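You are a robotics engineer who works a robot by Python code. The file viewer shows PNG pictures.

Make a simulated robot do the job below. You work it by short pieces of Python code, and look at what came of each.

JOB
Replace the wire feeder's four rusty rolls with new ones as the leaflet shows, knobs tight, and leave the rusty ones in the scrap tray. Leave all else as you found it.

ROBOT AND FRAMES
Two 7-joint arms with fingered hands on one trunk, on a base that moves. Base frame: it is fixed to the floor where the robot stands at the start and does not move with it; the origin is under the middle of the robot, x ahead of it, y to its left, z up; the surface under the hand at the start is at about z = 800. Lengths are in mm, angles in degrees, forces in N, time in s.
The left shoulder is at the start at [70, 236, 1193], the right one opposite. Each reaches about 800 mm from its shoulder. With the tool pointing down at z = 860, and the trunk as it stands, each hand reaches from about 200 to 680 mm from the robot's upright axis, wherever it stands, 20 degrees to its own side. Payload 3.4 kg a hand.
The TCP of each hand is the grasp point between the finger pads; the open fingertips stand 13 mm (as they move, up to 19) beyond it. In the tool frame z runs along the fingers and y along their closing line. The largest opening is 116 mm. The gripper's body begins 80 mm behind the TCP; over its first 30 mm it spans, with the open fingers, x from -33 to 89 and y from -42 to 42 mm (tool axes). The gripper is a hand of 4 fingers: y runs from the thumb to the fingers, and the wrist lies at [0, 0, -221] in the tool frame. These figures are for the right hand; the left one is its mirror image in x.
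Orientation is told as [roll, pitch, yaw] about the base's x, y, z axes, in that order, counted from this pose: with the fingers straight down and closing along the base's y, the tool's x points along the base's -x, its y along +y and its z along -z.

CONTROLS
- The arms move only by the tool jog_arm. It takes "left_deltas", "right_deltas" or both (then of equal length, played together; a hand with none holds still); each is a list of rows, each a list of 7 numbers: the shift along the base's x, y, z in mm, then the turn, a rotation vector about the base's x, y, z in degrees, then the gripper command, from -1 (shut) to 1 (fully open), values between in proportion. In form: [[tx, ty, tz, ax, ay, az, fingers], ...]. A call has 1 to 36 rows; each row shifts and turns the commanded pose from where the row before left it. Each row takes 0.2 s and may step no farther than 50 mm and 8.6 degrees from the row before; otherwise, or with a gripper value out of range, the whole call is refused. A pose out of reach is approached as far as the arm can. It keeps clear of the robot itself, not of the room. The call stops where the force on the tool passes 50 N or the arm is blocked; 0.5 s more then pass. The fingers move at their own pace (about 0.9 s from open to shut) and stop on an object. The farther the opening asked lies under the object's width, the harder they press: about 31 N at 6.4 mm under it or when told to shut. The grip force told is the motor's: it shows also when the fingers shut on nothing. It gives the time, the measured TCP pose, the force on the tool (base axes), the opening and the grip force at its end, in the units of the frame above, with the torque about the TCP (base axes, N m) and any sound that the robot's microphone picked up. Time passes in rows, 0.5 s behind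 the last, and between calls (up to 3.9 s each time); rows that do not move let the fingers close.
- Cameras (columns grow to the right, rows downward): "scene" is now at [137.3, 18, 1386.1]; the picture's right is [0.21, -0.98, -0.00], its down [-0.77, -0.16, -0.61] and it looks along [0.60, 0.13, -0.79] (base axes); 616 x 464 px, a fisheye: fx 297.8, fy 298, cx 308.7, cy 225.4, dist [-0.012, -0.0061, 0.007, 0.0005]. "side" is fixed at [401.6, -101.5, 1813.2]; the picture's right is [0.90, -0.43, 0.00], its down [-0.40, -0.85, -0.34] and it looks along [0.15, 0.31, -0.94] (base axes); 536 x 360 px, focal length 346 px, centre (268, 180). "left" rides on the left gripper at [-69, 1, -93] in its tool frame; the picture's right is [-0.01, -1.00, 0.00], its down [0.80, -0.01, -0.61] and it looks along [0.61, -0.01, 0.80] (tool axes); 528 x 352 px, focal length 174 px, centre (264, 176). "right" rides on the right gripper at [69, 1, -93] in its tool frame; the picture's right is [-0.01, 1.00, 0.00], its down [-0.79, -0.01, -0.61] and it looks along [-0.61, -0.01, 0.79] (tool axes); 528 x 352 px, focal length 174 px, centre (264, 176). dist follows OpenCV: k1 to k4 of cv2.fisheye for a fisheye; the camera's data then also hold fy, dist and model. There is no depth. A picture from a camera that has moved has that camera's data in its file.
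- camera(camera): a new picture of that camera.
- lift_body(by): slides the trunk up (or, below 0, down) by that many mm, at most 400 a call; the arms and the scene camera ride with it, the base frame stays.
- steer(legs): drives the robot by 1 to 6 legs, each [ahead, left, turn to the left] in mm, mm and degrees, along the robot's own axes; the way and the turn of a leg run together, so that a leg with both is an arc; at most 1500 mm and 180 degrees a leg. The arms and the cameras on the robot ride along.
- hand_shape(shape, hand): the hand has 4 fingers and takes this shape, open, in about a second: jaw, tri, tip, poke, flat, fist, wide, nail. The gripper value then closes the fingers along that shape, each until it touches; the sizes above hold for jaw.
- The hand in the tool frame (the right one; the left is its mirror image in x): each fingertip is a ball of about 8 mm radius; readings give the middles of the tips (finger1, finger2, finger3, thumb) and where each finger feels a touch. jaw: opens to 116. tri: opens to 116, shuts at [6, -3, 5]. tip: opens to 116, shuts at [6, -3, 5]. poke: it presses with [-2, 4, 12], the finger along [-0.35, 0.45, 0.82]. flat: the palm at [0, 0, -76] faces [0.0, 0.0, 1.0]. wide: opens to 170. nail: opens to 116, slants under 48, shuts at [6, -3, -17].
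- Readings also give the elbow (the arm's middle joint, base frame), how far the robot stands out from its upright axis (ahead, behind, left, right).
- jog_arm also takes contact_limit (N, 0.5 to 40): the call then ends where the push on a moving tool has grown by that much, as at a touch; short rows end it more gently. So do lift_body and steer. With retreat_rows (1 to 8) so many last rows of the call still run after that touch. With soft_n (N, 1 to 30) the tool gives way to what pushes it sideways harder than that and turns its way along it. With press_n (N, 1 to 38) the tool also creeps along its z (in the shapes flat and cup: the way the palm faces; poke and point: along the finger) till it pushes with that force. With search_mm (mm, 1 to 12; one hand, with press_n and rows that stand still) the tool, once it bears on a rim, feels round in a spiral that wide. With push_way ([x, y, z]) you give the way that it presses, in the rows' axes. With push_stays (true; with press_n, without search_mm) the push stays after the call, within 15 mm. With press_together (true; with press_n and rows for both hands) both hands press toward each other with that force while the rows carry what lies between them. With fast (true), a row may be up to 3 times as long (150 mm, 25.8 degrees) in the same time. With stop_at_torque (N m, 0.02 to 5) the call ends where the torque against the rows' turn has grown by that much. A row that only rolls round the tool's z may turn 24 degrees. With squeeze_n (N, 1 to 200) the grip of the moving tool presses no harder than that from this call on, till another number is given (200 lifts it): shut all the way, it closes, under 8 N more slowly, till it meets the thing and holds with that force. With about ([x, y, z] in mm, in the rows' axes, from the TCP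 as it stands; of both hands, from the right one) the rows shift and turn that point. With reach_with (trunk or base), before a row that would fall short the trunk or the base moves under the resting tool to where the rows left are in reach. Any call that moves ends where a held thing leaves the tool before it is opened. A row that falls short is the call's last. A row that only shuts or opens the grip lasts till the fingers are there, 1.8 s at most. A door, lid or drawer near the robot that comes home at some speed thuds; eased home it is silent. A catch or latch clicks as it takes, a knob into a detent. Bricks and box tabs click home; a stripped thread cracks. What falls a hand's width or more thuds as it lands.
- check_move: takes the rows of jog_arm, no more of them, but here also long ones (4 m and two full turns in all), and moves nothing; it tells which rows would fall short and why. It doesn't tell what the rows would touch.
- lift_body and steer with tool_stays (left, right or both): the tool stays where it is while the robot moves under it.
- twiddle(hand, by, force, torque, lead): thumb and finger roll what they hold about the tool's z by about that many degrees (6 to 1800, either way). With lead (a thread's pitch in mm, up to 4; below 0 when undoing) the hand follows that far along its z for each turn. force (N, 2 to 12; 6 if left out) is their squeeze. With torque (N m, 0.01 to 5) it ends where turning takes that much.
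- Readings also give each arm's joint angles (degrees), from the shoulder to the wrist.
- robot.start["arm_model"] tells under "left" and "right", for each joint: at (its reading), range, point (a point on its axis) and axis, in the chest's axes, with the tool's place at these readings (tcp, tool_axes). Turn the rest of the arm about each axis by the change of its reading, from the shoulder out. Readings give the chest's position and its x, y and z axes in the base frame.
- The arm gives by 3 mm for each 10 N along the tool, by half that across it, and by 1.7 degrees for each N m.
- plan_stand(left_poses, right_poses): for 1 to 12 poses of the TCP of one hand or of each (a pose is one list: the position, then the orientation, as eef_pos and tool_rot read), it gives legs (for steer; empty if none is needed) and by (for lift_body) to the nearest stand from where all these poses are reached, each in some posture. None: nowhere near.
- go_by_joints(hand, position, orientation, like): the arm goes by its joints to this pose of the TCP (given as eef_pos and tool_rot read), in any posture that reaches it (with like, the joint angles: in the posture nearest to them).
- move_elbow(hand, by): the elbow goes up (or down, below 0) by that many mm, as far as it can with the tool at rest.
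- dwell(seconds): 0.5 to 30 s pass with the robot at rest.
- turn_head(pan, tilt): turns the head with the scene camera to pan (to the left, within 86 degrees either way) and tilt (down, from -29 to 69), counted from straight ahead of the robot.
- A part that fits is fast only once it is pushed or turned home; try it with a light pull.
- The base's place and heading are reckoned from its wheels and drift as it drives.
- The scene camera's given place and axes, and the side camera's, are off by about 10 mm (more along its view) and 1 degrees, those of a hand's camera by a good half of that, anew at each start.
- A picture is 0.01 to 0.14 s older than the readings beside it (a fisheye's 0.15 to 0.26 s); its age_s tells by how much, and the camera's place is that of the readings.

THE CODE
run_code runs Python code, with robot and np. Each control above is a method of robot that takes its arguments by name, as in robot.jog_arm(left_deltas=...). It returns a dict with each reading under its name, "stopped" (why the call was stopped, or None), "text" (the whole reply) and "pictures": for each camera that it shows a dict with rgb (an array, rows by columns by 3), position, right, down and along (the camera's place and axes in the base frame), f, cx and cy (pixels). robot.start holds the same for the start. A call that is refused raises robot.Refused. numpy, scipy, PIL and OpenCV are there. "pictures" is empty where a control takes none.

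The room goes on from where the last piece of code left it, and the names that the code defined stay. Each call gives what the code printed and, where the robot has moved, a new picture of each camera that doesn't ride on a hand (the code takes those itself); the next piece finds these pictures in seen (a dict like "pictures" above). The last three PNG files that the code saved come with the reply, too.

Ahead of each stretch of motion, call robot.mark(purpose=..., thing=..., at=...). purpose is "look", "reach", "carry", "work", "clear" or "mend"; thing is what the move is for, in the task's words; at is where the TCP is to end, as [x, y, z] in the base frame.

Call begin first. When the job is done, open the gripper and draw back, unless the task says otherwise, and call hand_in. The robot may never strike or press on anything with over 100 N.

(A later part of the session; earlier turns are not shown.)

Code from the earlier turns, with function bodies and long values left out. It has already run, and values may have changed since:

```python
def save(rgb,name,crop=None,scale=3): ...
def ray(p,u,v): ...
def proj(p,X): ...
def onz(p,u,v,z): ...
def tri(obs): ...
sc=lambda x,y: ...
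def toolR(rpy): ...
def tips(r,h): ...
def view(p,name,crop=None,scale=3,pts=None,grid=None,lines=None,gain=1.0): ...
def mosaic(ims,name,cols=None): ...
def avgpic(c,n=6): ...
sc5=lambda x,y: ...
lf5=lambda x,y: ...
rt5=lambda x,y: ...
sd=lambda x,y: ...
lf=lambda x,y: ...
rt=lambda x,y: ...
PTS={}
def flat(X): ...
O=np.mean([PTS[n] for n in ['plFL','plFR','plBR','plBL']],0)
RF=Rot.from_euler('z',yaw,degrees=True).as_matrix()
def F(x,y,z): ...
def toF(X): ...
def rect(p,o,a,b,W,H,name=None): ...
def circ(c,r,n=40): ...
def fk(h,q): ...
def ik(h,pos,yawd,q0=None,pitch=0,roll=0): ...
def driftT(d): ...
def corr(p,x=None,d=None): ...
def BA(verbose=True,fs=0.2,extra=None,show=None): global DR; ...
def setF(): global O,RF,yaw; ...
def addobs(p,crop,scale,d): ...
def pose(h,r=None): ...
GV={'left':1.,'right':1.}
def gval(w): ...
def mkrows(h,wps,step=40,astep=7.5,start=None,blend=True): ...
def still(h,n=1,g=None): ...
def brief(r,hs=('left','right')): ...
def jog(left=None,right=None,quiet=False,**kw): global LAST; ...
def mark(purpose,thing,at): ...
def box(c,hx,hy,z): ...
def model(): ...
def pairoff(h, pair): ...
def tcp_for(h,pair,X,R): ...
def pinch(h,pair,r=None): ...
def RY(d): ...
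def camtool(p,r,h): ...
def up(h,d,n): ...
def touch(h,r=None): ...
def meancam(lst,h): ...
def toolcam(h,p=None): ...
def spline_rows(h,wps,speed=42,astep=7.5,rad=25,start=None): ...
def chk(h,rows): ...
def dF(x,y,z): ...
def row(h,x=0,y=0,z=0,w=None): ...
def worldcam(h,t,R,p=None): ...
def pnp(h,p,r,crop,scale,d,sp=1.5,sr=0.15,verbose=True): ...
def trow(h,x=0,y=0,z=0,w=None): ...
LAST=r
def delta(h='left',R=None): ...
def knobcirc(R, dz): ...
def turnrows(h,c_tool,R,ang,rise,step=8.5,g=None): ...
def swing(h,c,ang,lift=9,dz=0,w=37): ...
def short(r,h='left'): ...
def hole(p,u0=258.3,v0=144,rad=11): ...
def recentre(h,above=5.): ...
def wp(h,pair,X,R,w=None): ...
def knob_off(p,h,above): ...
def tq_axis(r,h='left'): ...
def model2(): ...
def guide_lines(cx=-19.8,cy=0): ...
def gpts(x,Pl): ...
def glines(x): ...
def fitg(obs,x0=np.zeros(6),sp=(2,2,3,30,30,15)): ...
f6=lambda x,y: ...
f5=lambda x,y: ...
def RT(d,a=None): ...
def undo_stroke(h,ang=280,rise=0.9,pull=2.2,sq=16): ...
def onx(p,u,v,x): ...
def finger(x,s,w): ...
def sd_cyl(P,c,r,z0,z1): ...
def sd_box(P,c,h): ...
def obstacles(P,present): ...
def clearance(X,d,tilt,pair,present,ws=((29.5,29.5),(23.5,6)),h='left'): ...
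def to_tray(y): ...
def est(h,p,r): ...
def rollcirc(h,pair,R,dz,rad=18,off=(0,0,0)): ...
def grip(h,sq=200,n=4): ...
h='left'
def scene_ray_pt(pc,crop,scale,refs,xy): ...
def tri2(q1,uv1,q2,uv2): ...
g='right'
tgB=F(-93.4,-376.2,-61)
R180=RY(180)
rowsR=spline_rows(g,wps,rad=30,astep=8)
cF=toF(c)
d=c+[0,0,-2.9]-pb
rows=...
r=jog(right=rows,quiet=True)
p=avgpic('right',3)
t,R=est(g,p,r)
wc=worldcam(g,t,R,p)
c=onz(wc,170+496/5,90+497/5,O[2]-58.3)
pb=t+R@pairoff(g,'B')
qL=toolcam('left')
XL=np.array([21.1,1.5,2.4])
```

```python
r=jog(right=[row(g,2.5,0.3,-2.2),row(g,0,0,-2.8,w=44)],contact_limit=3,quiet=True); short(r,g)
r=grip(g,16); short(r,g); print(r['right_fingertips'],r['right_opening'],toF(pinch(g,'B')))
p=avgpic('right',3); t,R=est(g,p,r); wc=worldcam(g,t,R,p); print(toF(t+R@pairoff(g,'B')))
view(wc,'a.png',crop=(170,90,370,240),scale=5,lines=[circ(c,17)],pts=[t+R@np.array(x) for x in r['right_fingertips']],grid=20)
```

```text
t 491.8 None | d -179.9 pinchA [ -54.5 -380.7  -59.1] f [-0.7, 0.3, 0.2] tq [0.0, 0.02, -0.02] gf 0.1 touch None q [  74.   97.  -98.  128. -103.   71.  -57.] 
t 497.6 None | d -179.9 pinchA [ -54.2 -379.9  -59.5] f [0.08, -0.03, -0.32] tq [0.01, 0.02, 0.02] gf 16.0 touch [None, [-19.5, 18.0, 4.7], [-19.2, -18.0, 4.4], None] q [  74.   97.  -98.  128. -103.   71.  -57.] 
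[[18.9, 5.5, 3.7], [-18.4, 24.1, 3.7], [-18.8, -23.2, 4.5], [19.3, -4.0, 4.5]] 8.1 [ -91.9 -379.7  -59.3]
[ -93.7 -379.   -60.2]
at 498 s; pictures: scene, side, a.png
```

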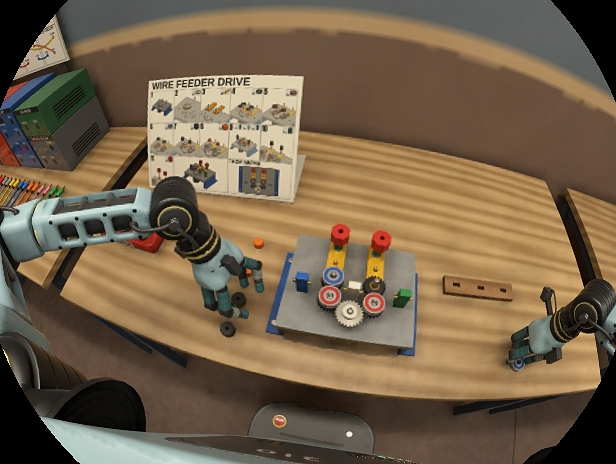

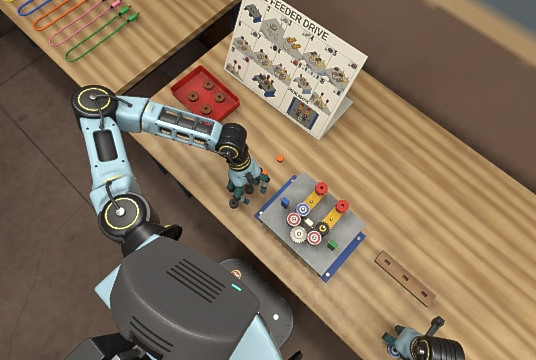

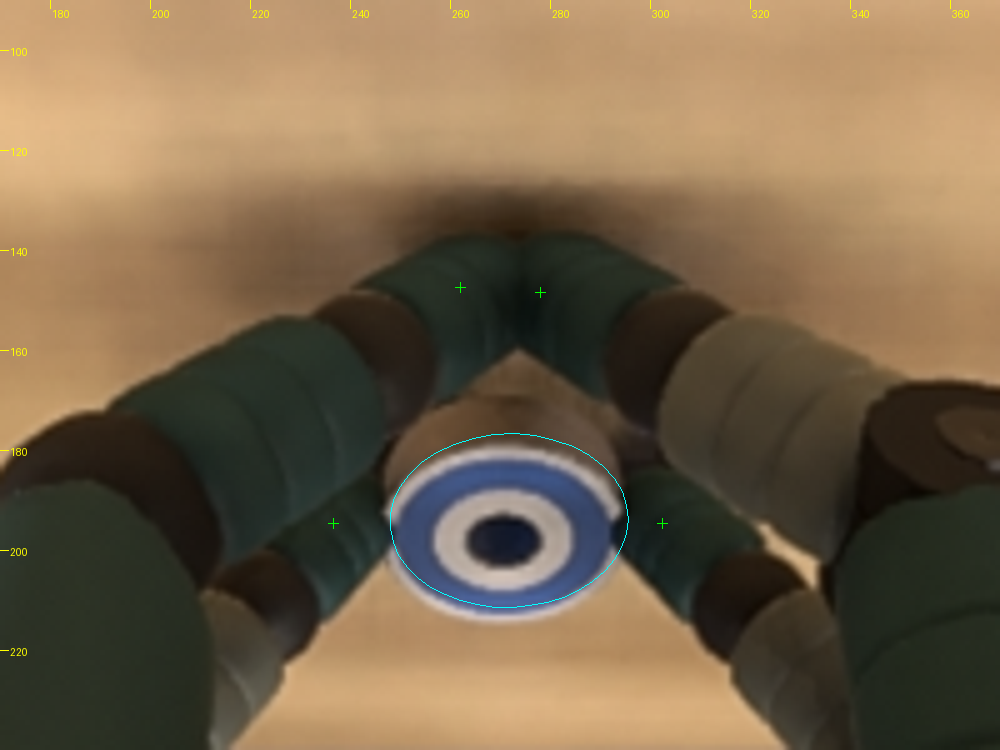

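```python
pb=pinch(g,'B')
mark('carry','new blue roll',tcp_for(g,'B',F(-1.5,-35.8,31.5),R180))
r=jog(right=up(g,14,2),quiet=True); short(r,g)
assert r['stopped'] is None and r['right_touch'][1] and r['right_touch'][2]
wps=[wp(g,'B',F(-85,-350,20),R180),wp(g,'B',F(-40,-190,90),R180),wp(g,'B',F(-1.5,-35.8,88),R180),wp(g,'B',F(-1.5,-35.8,63),R180)]
rows=spline_rows(g,wps,rad=22,speed=36)
assert chk(g,rows)
r=jog(right=rows+up(g,-6,3),quiet=True); short(r,g)
p=avgpic('right',4); t,R=est(g,p,r); wc=worldcam(g,t,R,p)
view(wc,'a.png',crop=(10,0,410,240),scale=3,lines=model2(),grid=20,gain=1.2)
pc=avgpic('scene',5); view(corr(pc),'b.png',crop=(315,230,415,325),scale=10)
```

```text
t 499.3 None | d -179.8 pinchA [ -52.4 -380.3  -45.4] f [0.3, 0.1, -1.2] tq [0.01, -0.04, -0.01] gf 16.3 touch [None, [-20.1, 18.2, 4.0], [-20.8, -18.3, 3.5], None] q [  75.   98.  -96.  129. -102.   73.  -58.] 
14 rows: every row is in reach
t 503.9 None | d 179.7 pinchA [ 34.5 -34.3  57.1] f [0.0, -0.1, -1.1] tq [0.01, -0.02, -0.02] gf 15.9 touch [None, [-20.1, 17.6, 3.8], [-20.4, -18.2, 3.7], None] q [ 92.  26. -91. 107. -88.  89.  -9.]
at 506 s; pictures: scene, side, a.png, b.png
```

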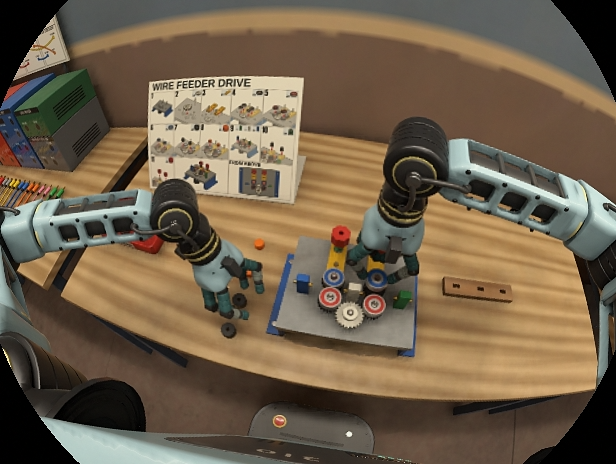

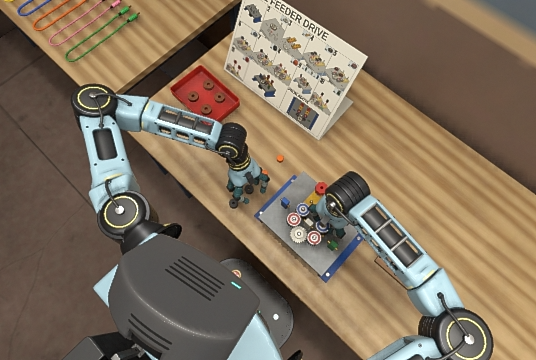

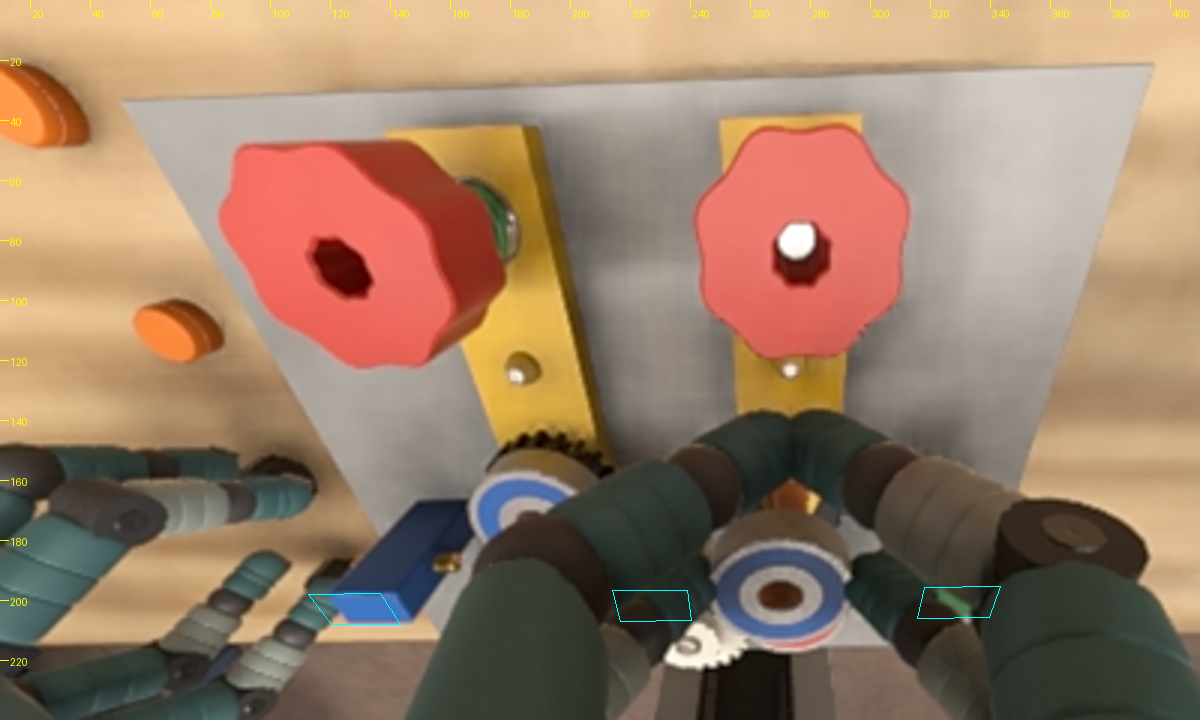

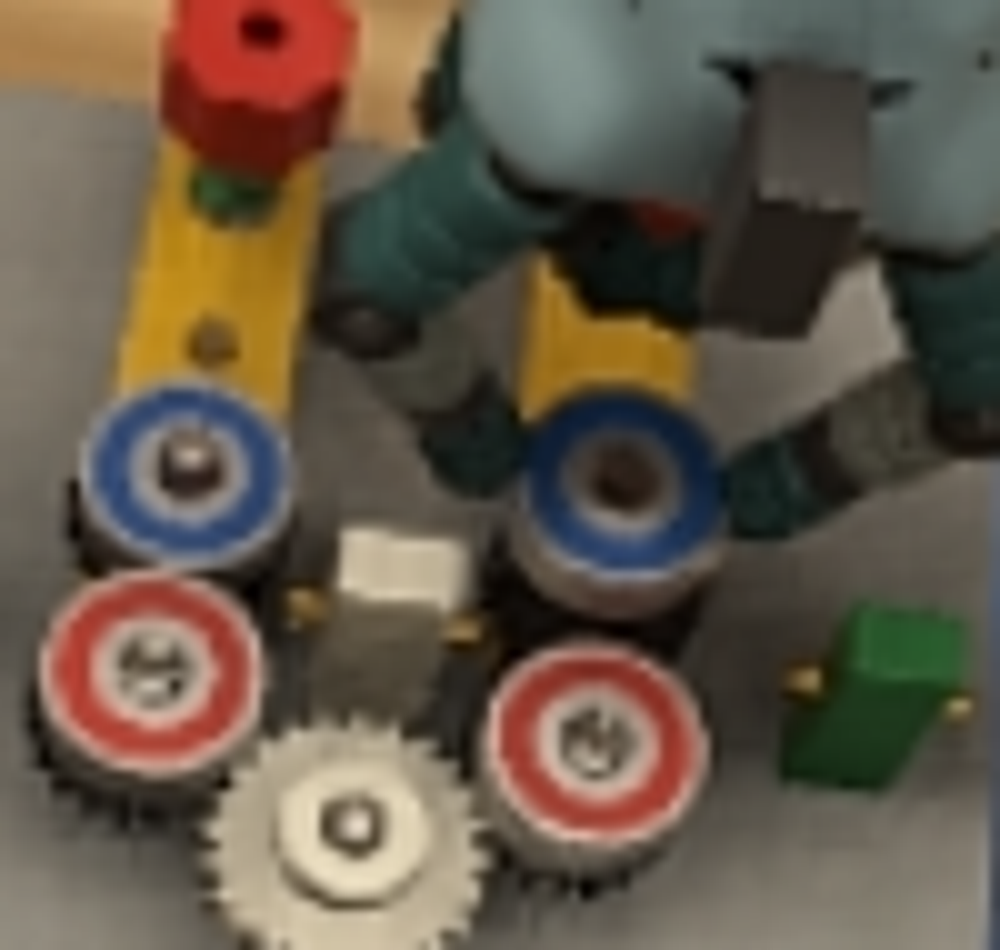

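```python
t,R=pnp(g,p,r,(10,0),3,{'pinL':(515,375),'pinR':(790,370),'rdL':(340,267),'rdR':(801,254),'plBL':(122,101),'plBR':(1154,63),(-13.8,73.3,0):(467,499),(-13.8,73.3,48.2):(395,592),'gear':(688,646)},sp=3,sr=1.0)
wc=worldcam(g,t,R,p); print(toF(PTS['gear']))
refsR={(-38.4,35.9,34.3):(153,672),(-38.5,-35.8,34.3):(595,745),(-1.5,35.8,34.3):(187,474),'rdL':(260,30)}
q,uv=scene_ray_pt(pc,(315,230),10,refsR,(624,480))
X=tri2(q,uv,wc,(10+780/3,595.5/3)); print(toF(X)); btoolR=R.T@(X-t); print(btoolR)
view(wc,'a.png',crop=(230,140,320,225),scale=10,lines=[circ(X,17.3),circ(X,15.3),circ(X,5.3),circ(X-[0,0,12],17.3),circ(F(-1.5,-35.8,41.5),5),circ(F(-1.5,-35.8,22.2),5)],grid=20,gain=1.4)
```

```text
read [ 15.4 -33.4  61.2] cam [ 14.9 -34.3  61.6] pnp [ 16.5 -31.6  62.4] rot [0.06, 0.14, -160.15] res [0.1, 0.1, 0.1, -0.2, 0.0, -0.2, 0.0, 0.1, -0.0, 0.1, -0.0, -0.0, 2.0, -0.6, -0.5, 1.0, -0.7, -0.3]
[-57.1   0.1  29.9]
scene offsets [[-0.31, -0.56], [-0.22, -0.65], [-0.01, -0.68], [0.38, -0.19]]
tri res [-0.1 -0. ] [0.2 0. ]
[ -4.3 -32.4  59.8]
[-20.9   1.    2.6]
at 506 s; pictures: a.png
```

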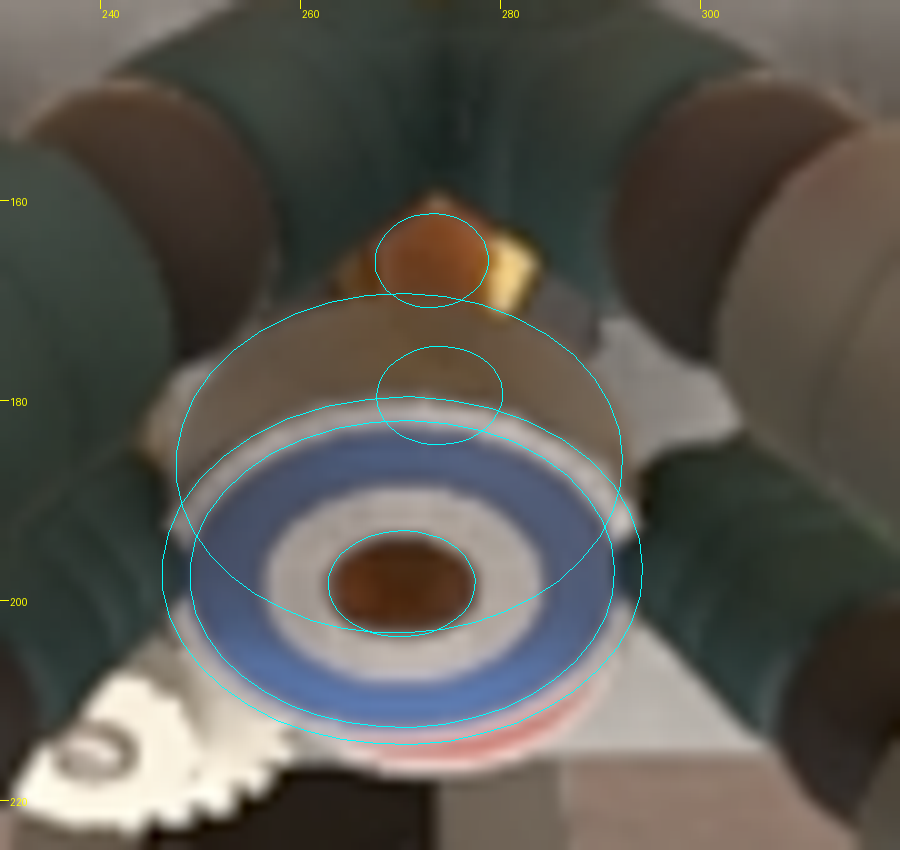

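```python
d=F(-1.5,-35.8,55.5)-X
r=jog(right=[[float(d[0]),float(d[1]),float(d[2]/2),0,0,0,GV[g]],[0,0,float(d[2]/2),0,0,0,GV[g]]],contact_limit=3,quiet=True); short(r,g)
p=avgpic('right',4); t,R=est(g,p,r); wc=worldcam(g,t,R,p)
view(wc,'a.png',crop=(10,0,410,240),scale=3,grid=20,gain=1.2)
pc=avgpic('scene',5); view(corr(pc),'b.png',crop=(315,230,415,325),scale=10)
```

```text
t 508.7 None | d 179.7 pinchA [ 38.4 -39.7  54. ] f [0.1, 0.7, -1.2] tq [-0.01, -0.02, 0.01] gf 15.8 touch [None, [-20.0, 18.4, 3.7], [-19.4, -17.5, 4.5], None] q [ 92.  26. -91. 107. -89.  89. -10.]
at 511 s; pictures: scene, side, a.png, b.png
```

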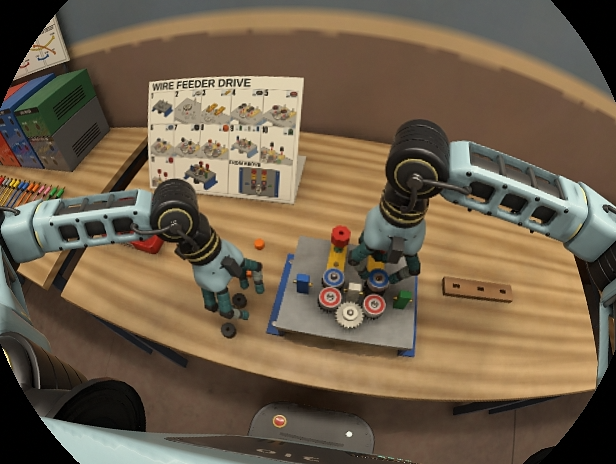

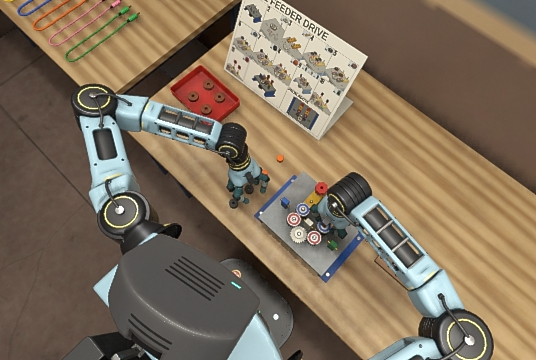

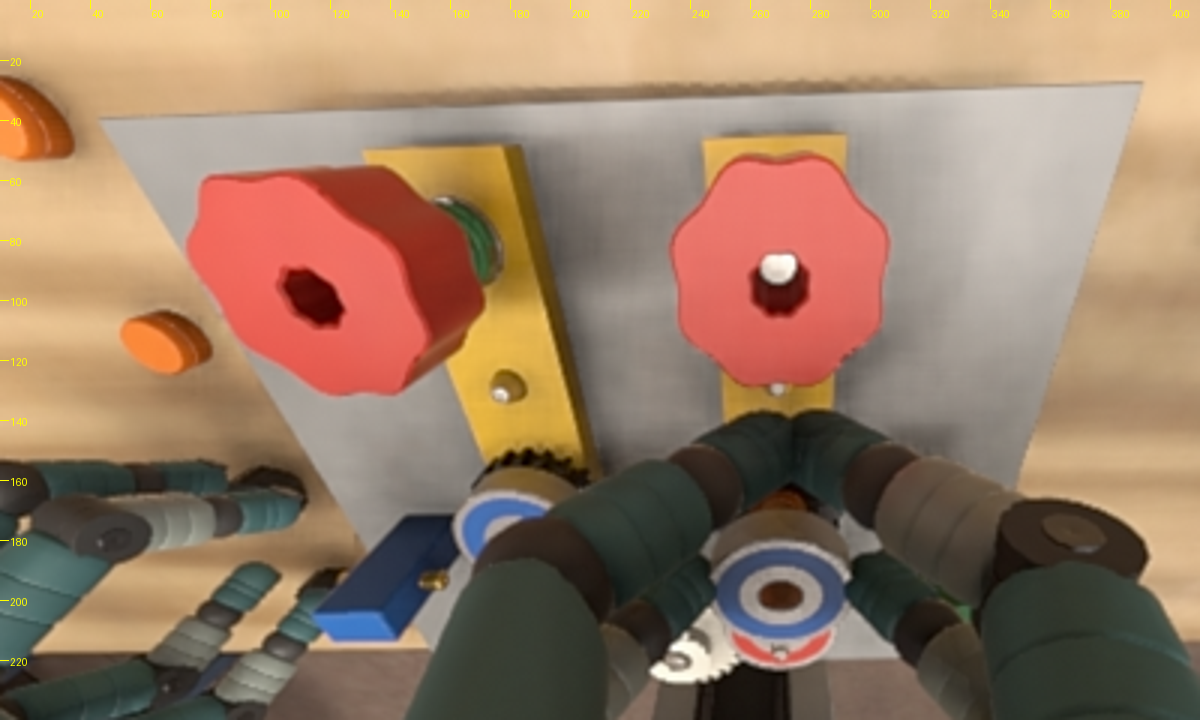

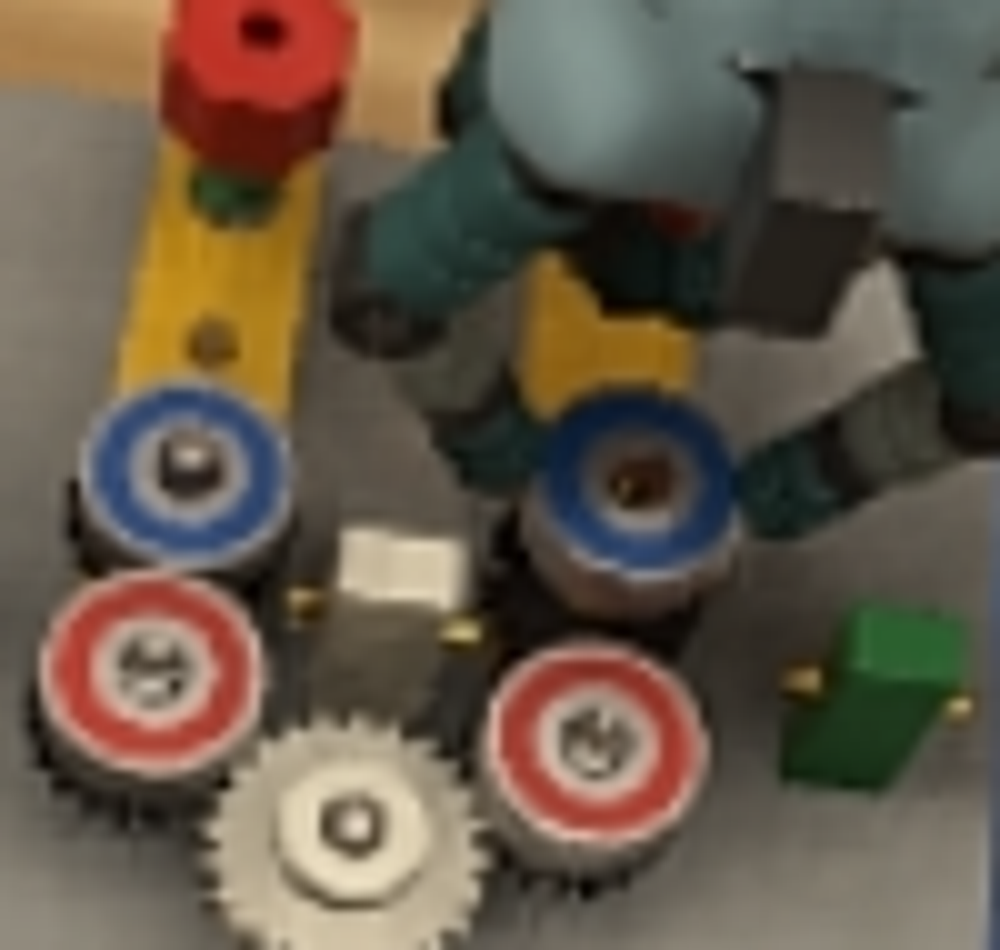

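```python
t,R=pnp(g,p,r,(10,0),3,{'pinL':(501,394),'pinR':(778,389),'rdL':(311,297),'rdR':(779,285),'plBL':(99,119),'plBR':(1143,82),(-13.8,73.3,48.2):(383,611),'gear':(676,662),'stR':(780,654)},sp=3,sr=1.0)
wc=worldcam(g,t,R,p); print(toF(t+R@btoolR))
q,uv=scene_ray_pt(pc,(315,230),10,refsR,(637,480))
X=tri2(q,uv,wc,(10+780/3,595.5/3)); print(toF(X))
```

```text
read [ 19.3 -38.8  58.1] cam [ 17.  -38.1  58. ] pnp [ 20.  -35.   58.6] rot [0.03, -0.14, -160.13] res [-0.2, -0.3, -0.2, -0.4, 0.4, 0.0, 0.0, 0.2, 0.2, 0.0, 0.1, -0.2, -1.3, 0.8, -0.0, -0.9, -0.0, 0.6]
[ -0.9 -35.9  56.1]
scene offsets [[-0.31, -0.56], [-0.22, -0.65], [-0.01, -0.68], [0.38, -0.19]]
tri res [0.1 0. ] [-0.3 -0. ]
[ -1.5 -35.6  55.5]
at 511 s; pictures: none, as the robot has not moved
```

```python
r=jog(right=up(g,-24,12),contact_limit=4,quiet=True); short(r,g)
p=avgpic('right',4); t,R=est(g,p,r); wc=worldcam(g,t,R,p); print(toF(t+R@btoolR))
view(wc,'a.png',crop=(110,40,410,260),scale=4,grid=20,gain=1.2)
pc=avgpic('scene',3); view(corr(pc),'b.png',crop=(315,230,415,325),scale=10)
```

```text
t 515.9 stopped in row 12 (right hand): the force on the tool changed by as much as was asked; the commanded pose now lies on the row's line, as far along as the tool got | d 179.7 pinchA [ 39.4 -38.9  33.8] f [0.9, 0.5, 1.1] tq [0.01, 0.02, 0.0] gf 15.7 touch [None, [-20.2, 18.8, 4.1], [-20.7, -17.4, 3.6], None] q [ 90.  26. -93. 106. -91.  87. -10.] 
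[ -1.8 -38.6  34. ]
at 517 s; pictures: scene, side, a.png, b.png
```

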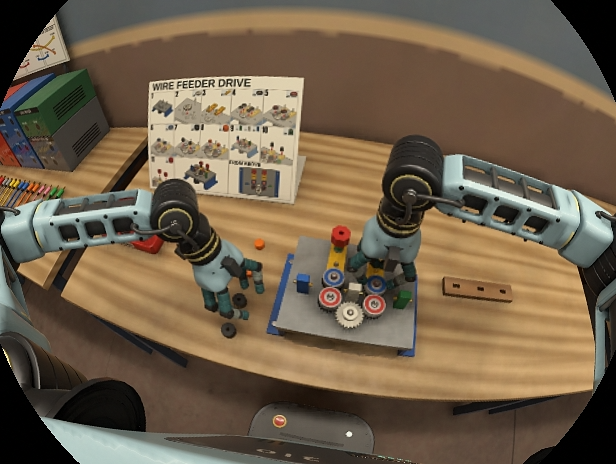

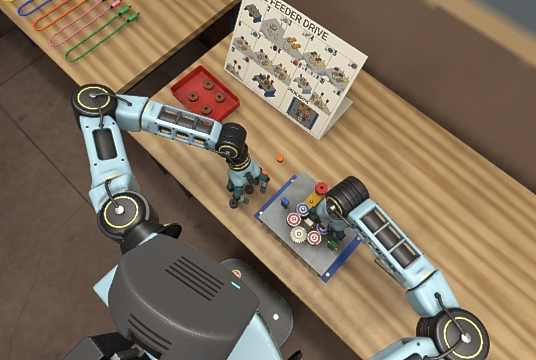

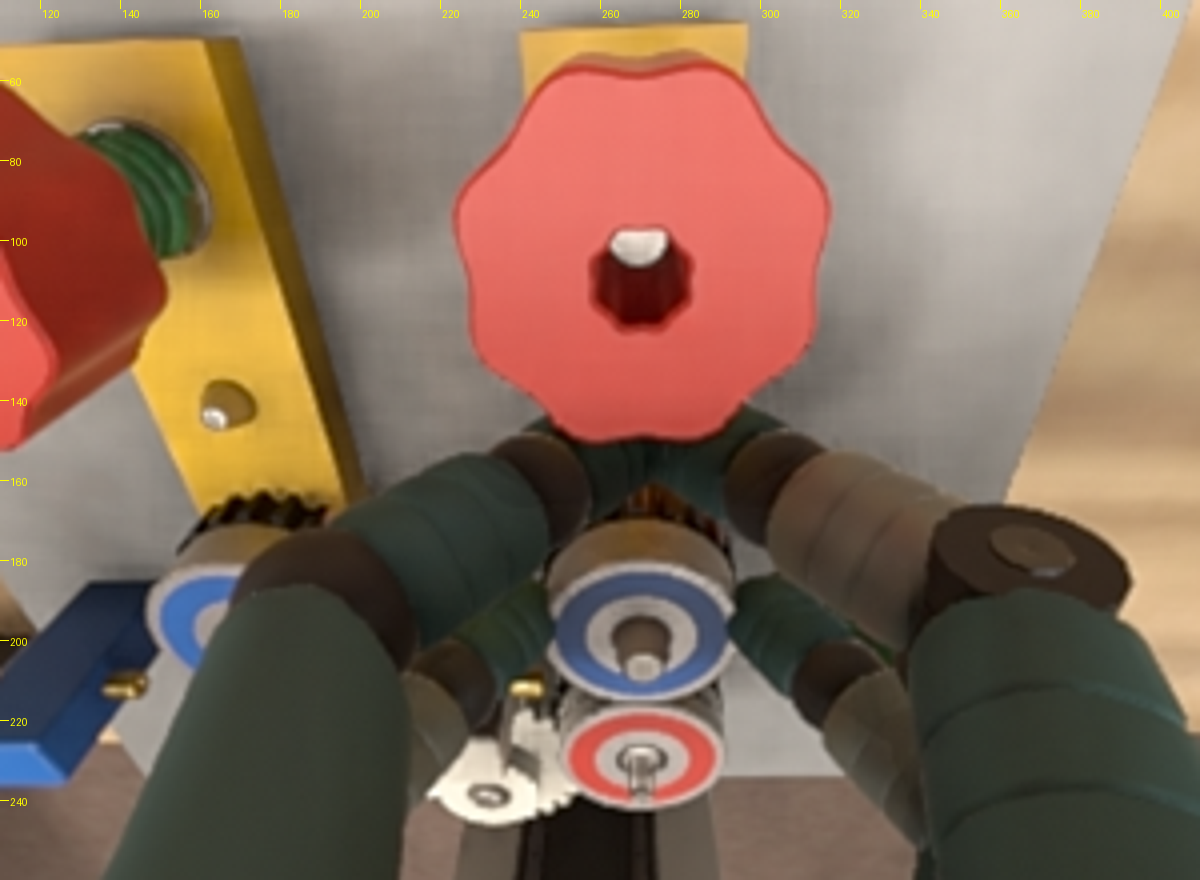

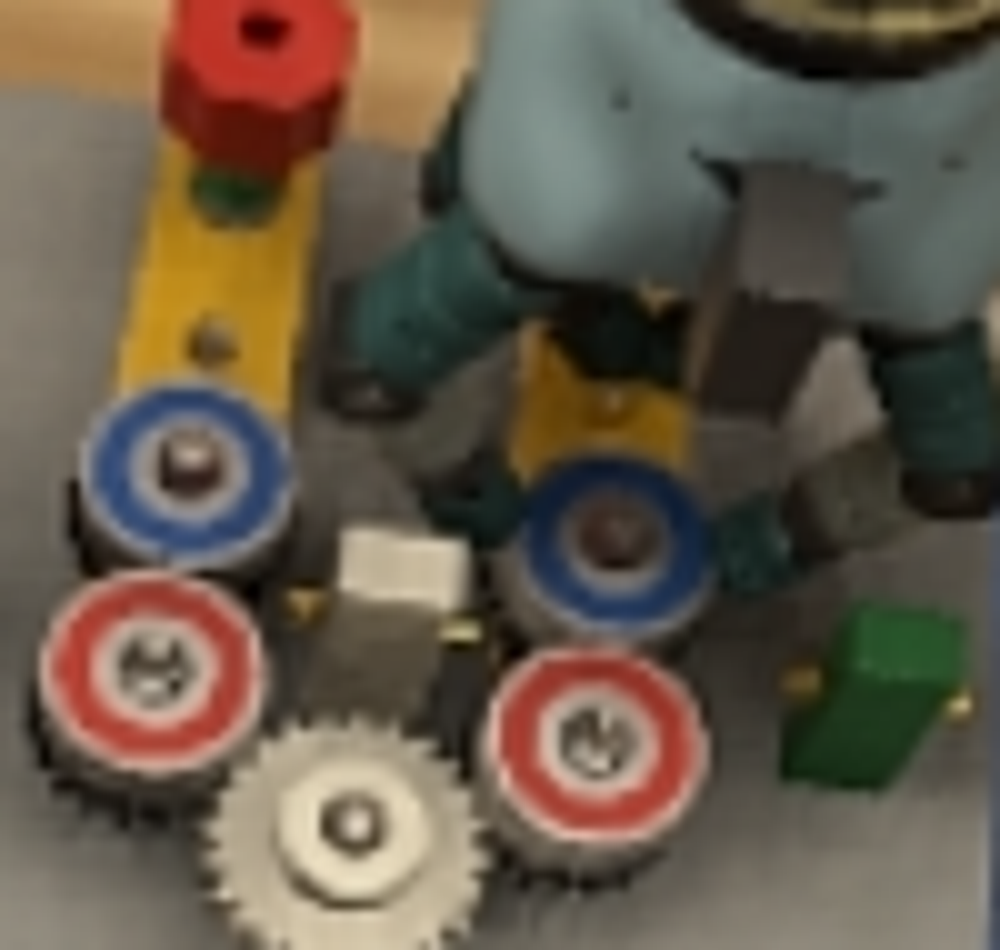

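```python
pb=pinch(g,'B'); park=F(-10,-310,150)
mark('clear','new blue roll',tcp_for(g,'B',park,R180))
r=jog(right=[row(g,w=41)],quiet=True); short(r,g)
r=jog(right=up(g,14,2),quiet=True); short(r,g)
if r['stopped']: 
    r=jog(right=up(g,14,2),quiet=True); short(r,g)
assert r['stopped'] is None and not r.get('right_touch')
rows=spline_rows(g,[wp(g,'B',pb*[1,1,0]+[0,0,O[2]+105],R180,41),wp(g,'B',park,R180,70)],rad=22)
assert chk(g,rows)
r=jog(right=rows,quiet=True); short(r,g)
pc=avgpic('scene',4); view(pc,'b.png',crop=(270,215,430,355),scale=6)
p=avgpic('left',4); t,R=est(h,p,LAST); wc=worldcam(h,t,R,p)
view(wc,'a.png',crop=(160,40,360,220),scale=5,lines=[circ(F(-45.9,201.5,-49),13)],grid=20,gain=1.4)
```

```text
t 518.9 None | d 179.7 pinchA [ 38.4 -38.1  31.8] f [-0.06, 0.37, 0.68] tq [0.03, -0.01, -0.02] gf 0.1 touch None q [ 90.  26. -93. 107. -91.  87.  -9.] 
t 519.7 None | d 179.7 pinchA [ 39.1 -37.5  45.6] f [0.2, -0.8, -1.2] tq [0.01, 0.0, -0.01] gf 0.0 touch None q [ 91.  26. -92. 107. -90.  88.  -9.] 
10 rows: every row is in reach
t 522.7 None | d -179.9 pinchA [  25.9 -310.   150.5] f [0.0, 0.3, -0.3] tq [0.01, 0.01, -0.01] gf 0.0 touch None q [ 96.  75. -78. 118. -80. 105. -46.]
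at 523 s; pictures: scene, side, b.png, a.png
```

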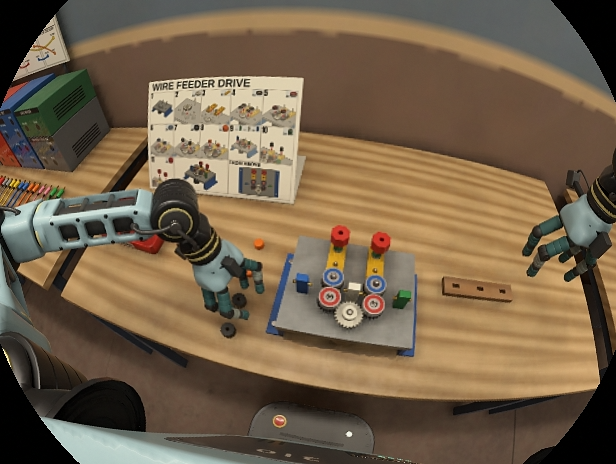

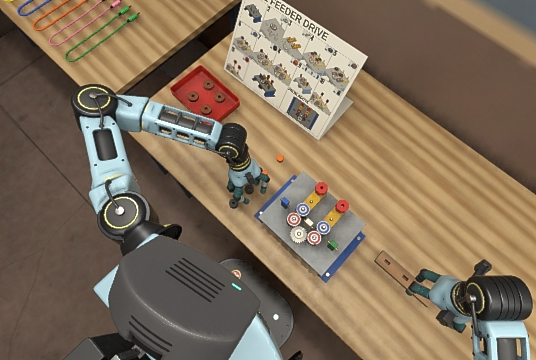

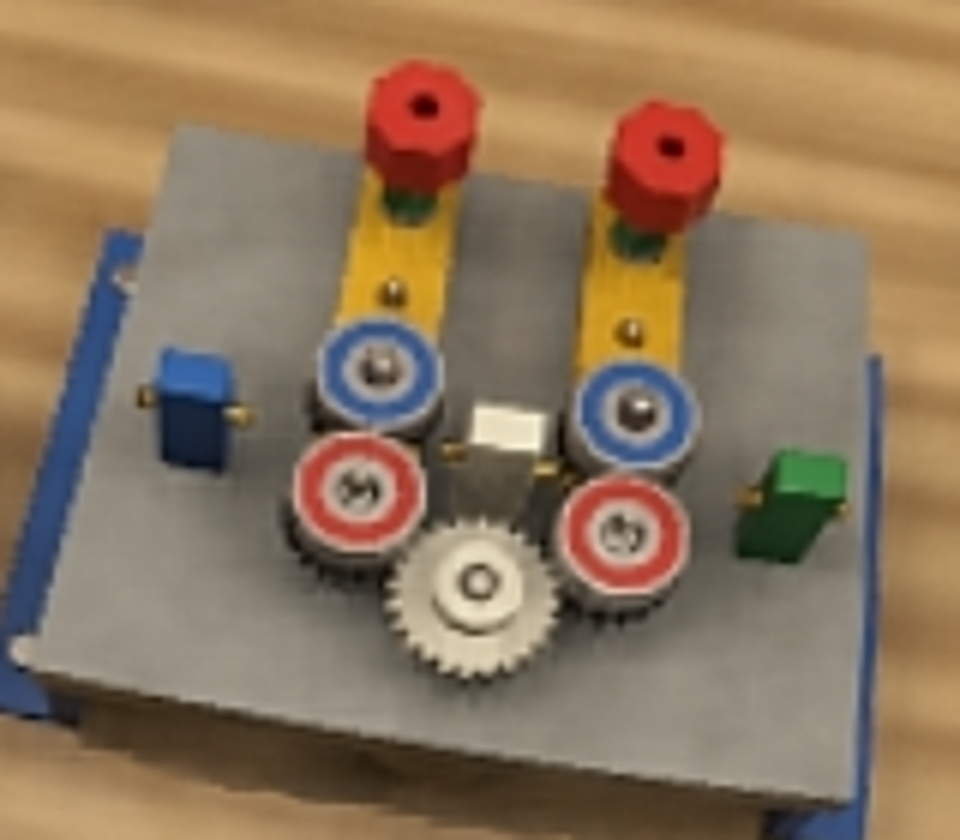

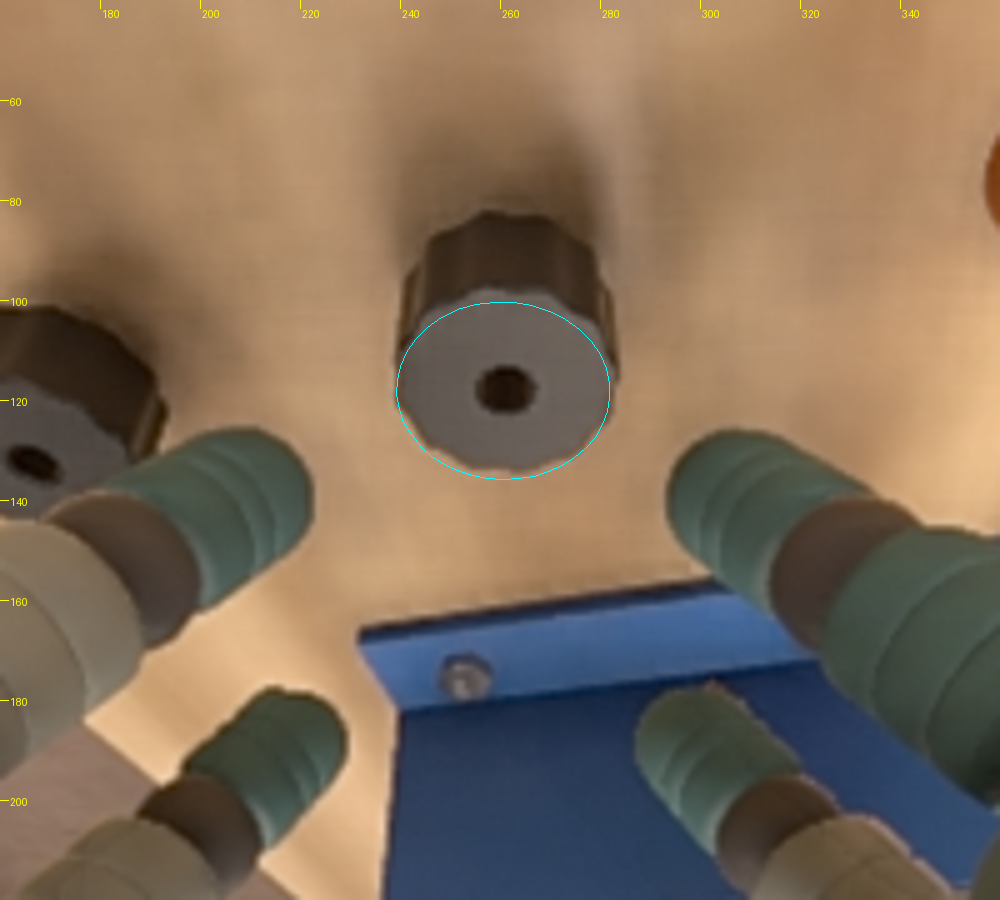

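```python
c=onz(wc,160+505.5/5,40+389.5/5,O[2]-48.7); pa=t+R@pairoff(h,'A'); print(toF(c),toF(pa))
d=c+[0,0,-5.2]-pa
mark('reach','black knob',pose(h)[0]+d)
GV[h]=gval(35)
rows=[[float(d[0]),float(d[1]),-6.,0,0,0,GV[h]]]+up(h,d[2]+6,3)
r=jog(left=rows,contact_limit=3,quiet=True); short(r)
p=avgpic('left',3); t,R=est(h,p,r); wc=worldcam(h,t,R,p); print(toF(t+R@pairoff(h,'A')))
off,uv=knob_off(p,h,5.); print(off@RF,uv)
view(toolcam(h,p),'a.png',crop=(200,90,320,190),scale=8,lines=[knobcirc(R,5)],grid=20,gain=1.6)
```

```text
[-45.3 203.1 -48.7] [-47.  201.3 -32.5]
t 524.1 None | d 77.6 pinchA [-44.6 203.4 -51.7] f [-0.3, 0.4, -0.1] tq [0.02, -0.01, 0.0] gf 0.0 touch None q [  83.   73. -105.  129.  -92.   62.   41.] 
[-44.3 203.7 -52.5]
[0.1 0.4 0. ] (np.float64(258.4495886656401), np.float64(145.69399260481097))
at 524 s; pictures: scene, side, a.png
```

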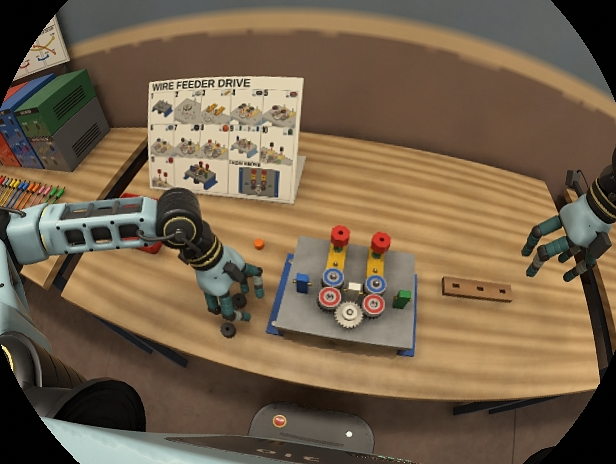

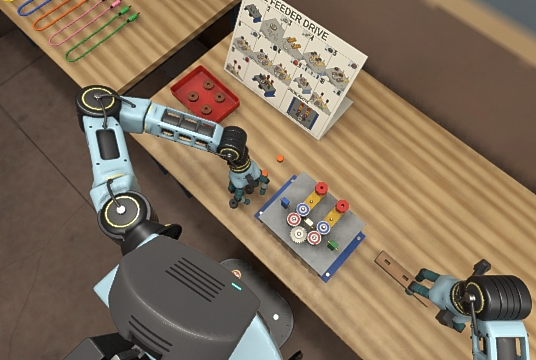

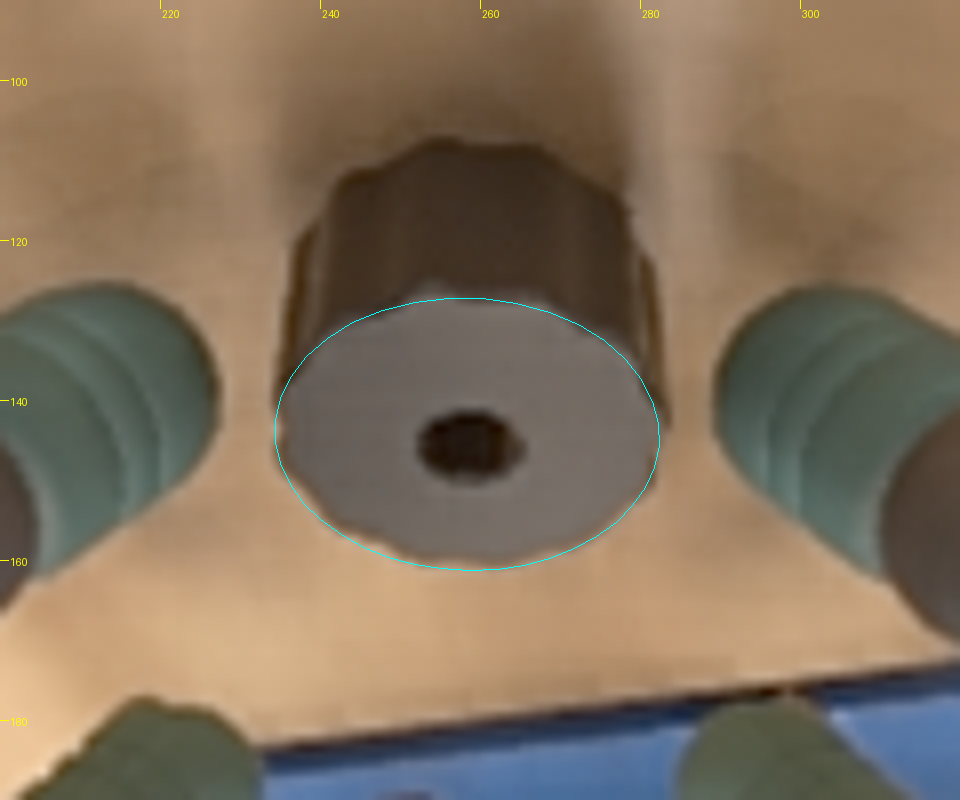

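```python
r=jog(left=up(h,-1,1),quiet=True)
r=grip(h,16); short(r); print(r['left_fingertips'])
p0=avgpic('left',3); im0=view(toolcam(h,p0),None,crop=(220,95,300,175),scale=6,lines=[knobcirc(pose(h)[1],5)],gain=1.6)
pa=pinch(h,'A'); RS=RT(152)
mark('carry','black knob',tcp_for(h,'A',F(-38.4,35.9,56),RS))
r=jog(left=up(h,14,2),quiet=True); short(r)
assert r['stopped'] is None and r['left_touch'][0] and r['left_touch'][3]
wps=[wp(h,'A',F(-45,195,92),RT(105)),wp(h,'A',F(-38.4,35.9,94),RS),wp(h,'A',F(-38.4,35.9,74),RS)]
rows=spline_rows(h,wps,rad=20,speed=34)
assert chk(h,rows)
r=jog(left=rows+up(h,-6,3),quiet=True); short(r)
p=avgpic('left',5); t,R=est(h,p,r); wc=worldcam(h,t,R,p)
im1=view(toolcam(h,p),None,crop=(220,95,300,175),scale=6,lines=[knobcirc(R,5)],gain=1.6)
mosaic([im0,im1],'c.png',2)
view(wc,'a.png',crop=(100,30,480,270),scale=3,lines=model2(),grid=20,gain=1.3)
pc=avgpic('scene',4); view(corr(pc),'b.png',crop=(290,240,390,335),scale=10,gain=1.3)
```

```text
t 526.2 None | d 77.7 pinchA [-42.8 204.6 -54. ] f [-0.07, -0.03, 0.14] tq [0.01, 0.01, -0.02] gf 16.4 touch [[-18.4, 13.5, 3.9], None, None, [-18.0, -14.4, 4.9]] q [  83.   73. -106.  129.  -92.   61.   41.] 
[[-18.5, 19.3, 5.7], [19.3, 6.9, 5.9], [19.0, -5.8, 5.2], [-19.3, -21.6, 3.9]]
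t 527.1 None | d 77.7 pinchA [-43.2 203.1 -39.8] f [-0.2, -0.1, 1.1] tq [0.02, -0.03, 0.0] gf 16.2 touch [[-19.1, 12.9, 3.8], None, None, [-17.8, -14.6, 3.5]] q [  84.   73. -104.  130.  -90.   63.   41.] 
12 rows: every row is in reach
t 531.2 None | d 152.1 pinchA [-39.1  37.9  68.8] f [-0.7, -0.1, -0.6] tq [0.0, 0.01, 0.02] gf 16.3 touch [[-18.4, 13.1, 4.2], None, None, [-17.6, -15.0, 3.4]] q [ 101.   34.  -97.  132. -101.   78.  162.]
at 531 s; pictures: scene, side, c.png, a.png, b.png
```

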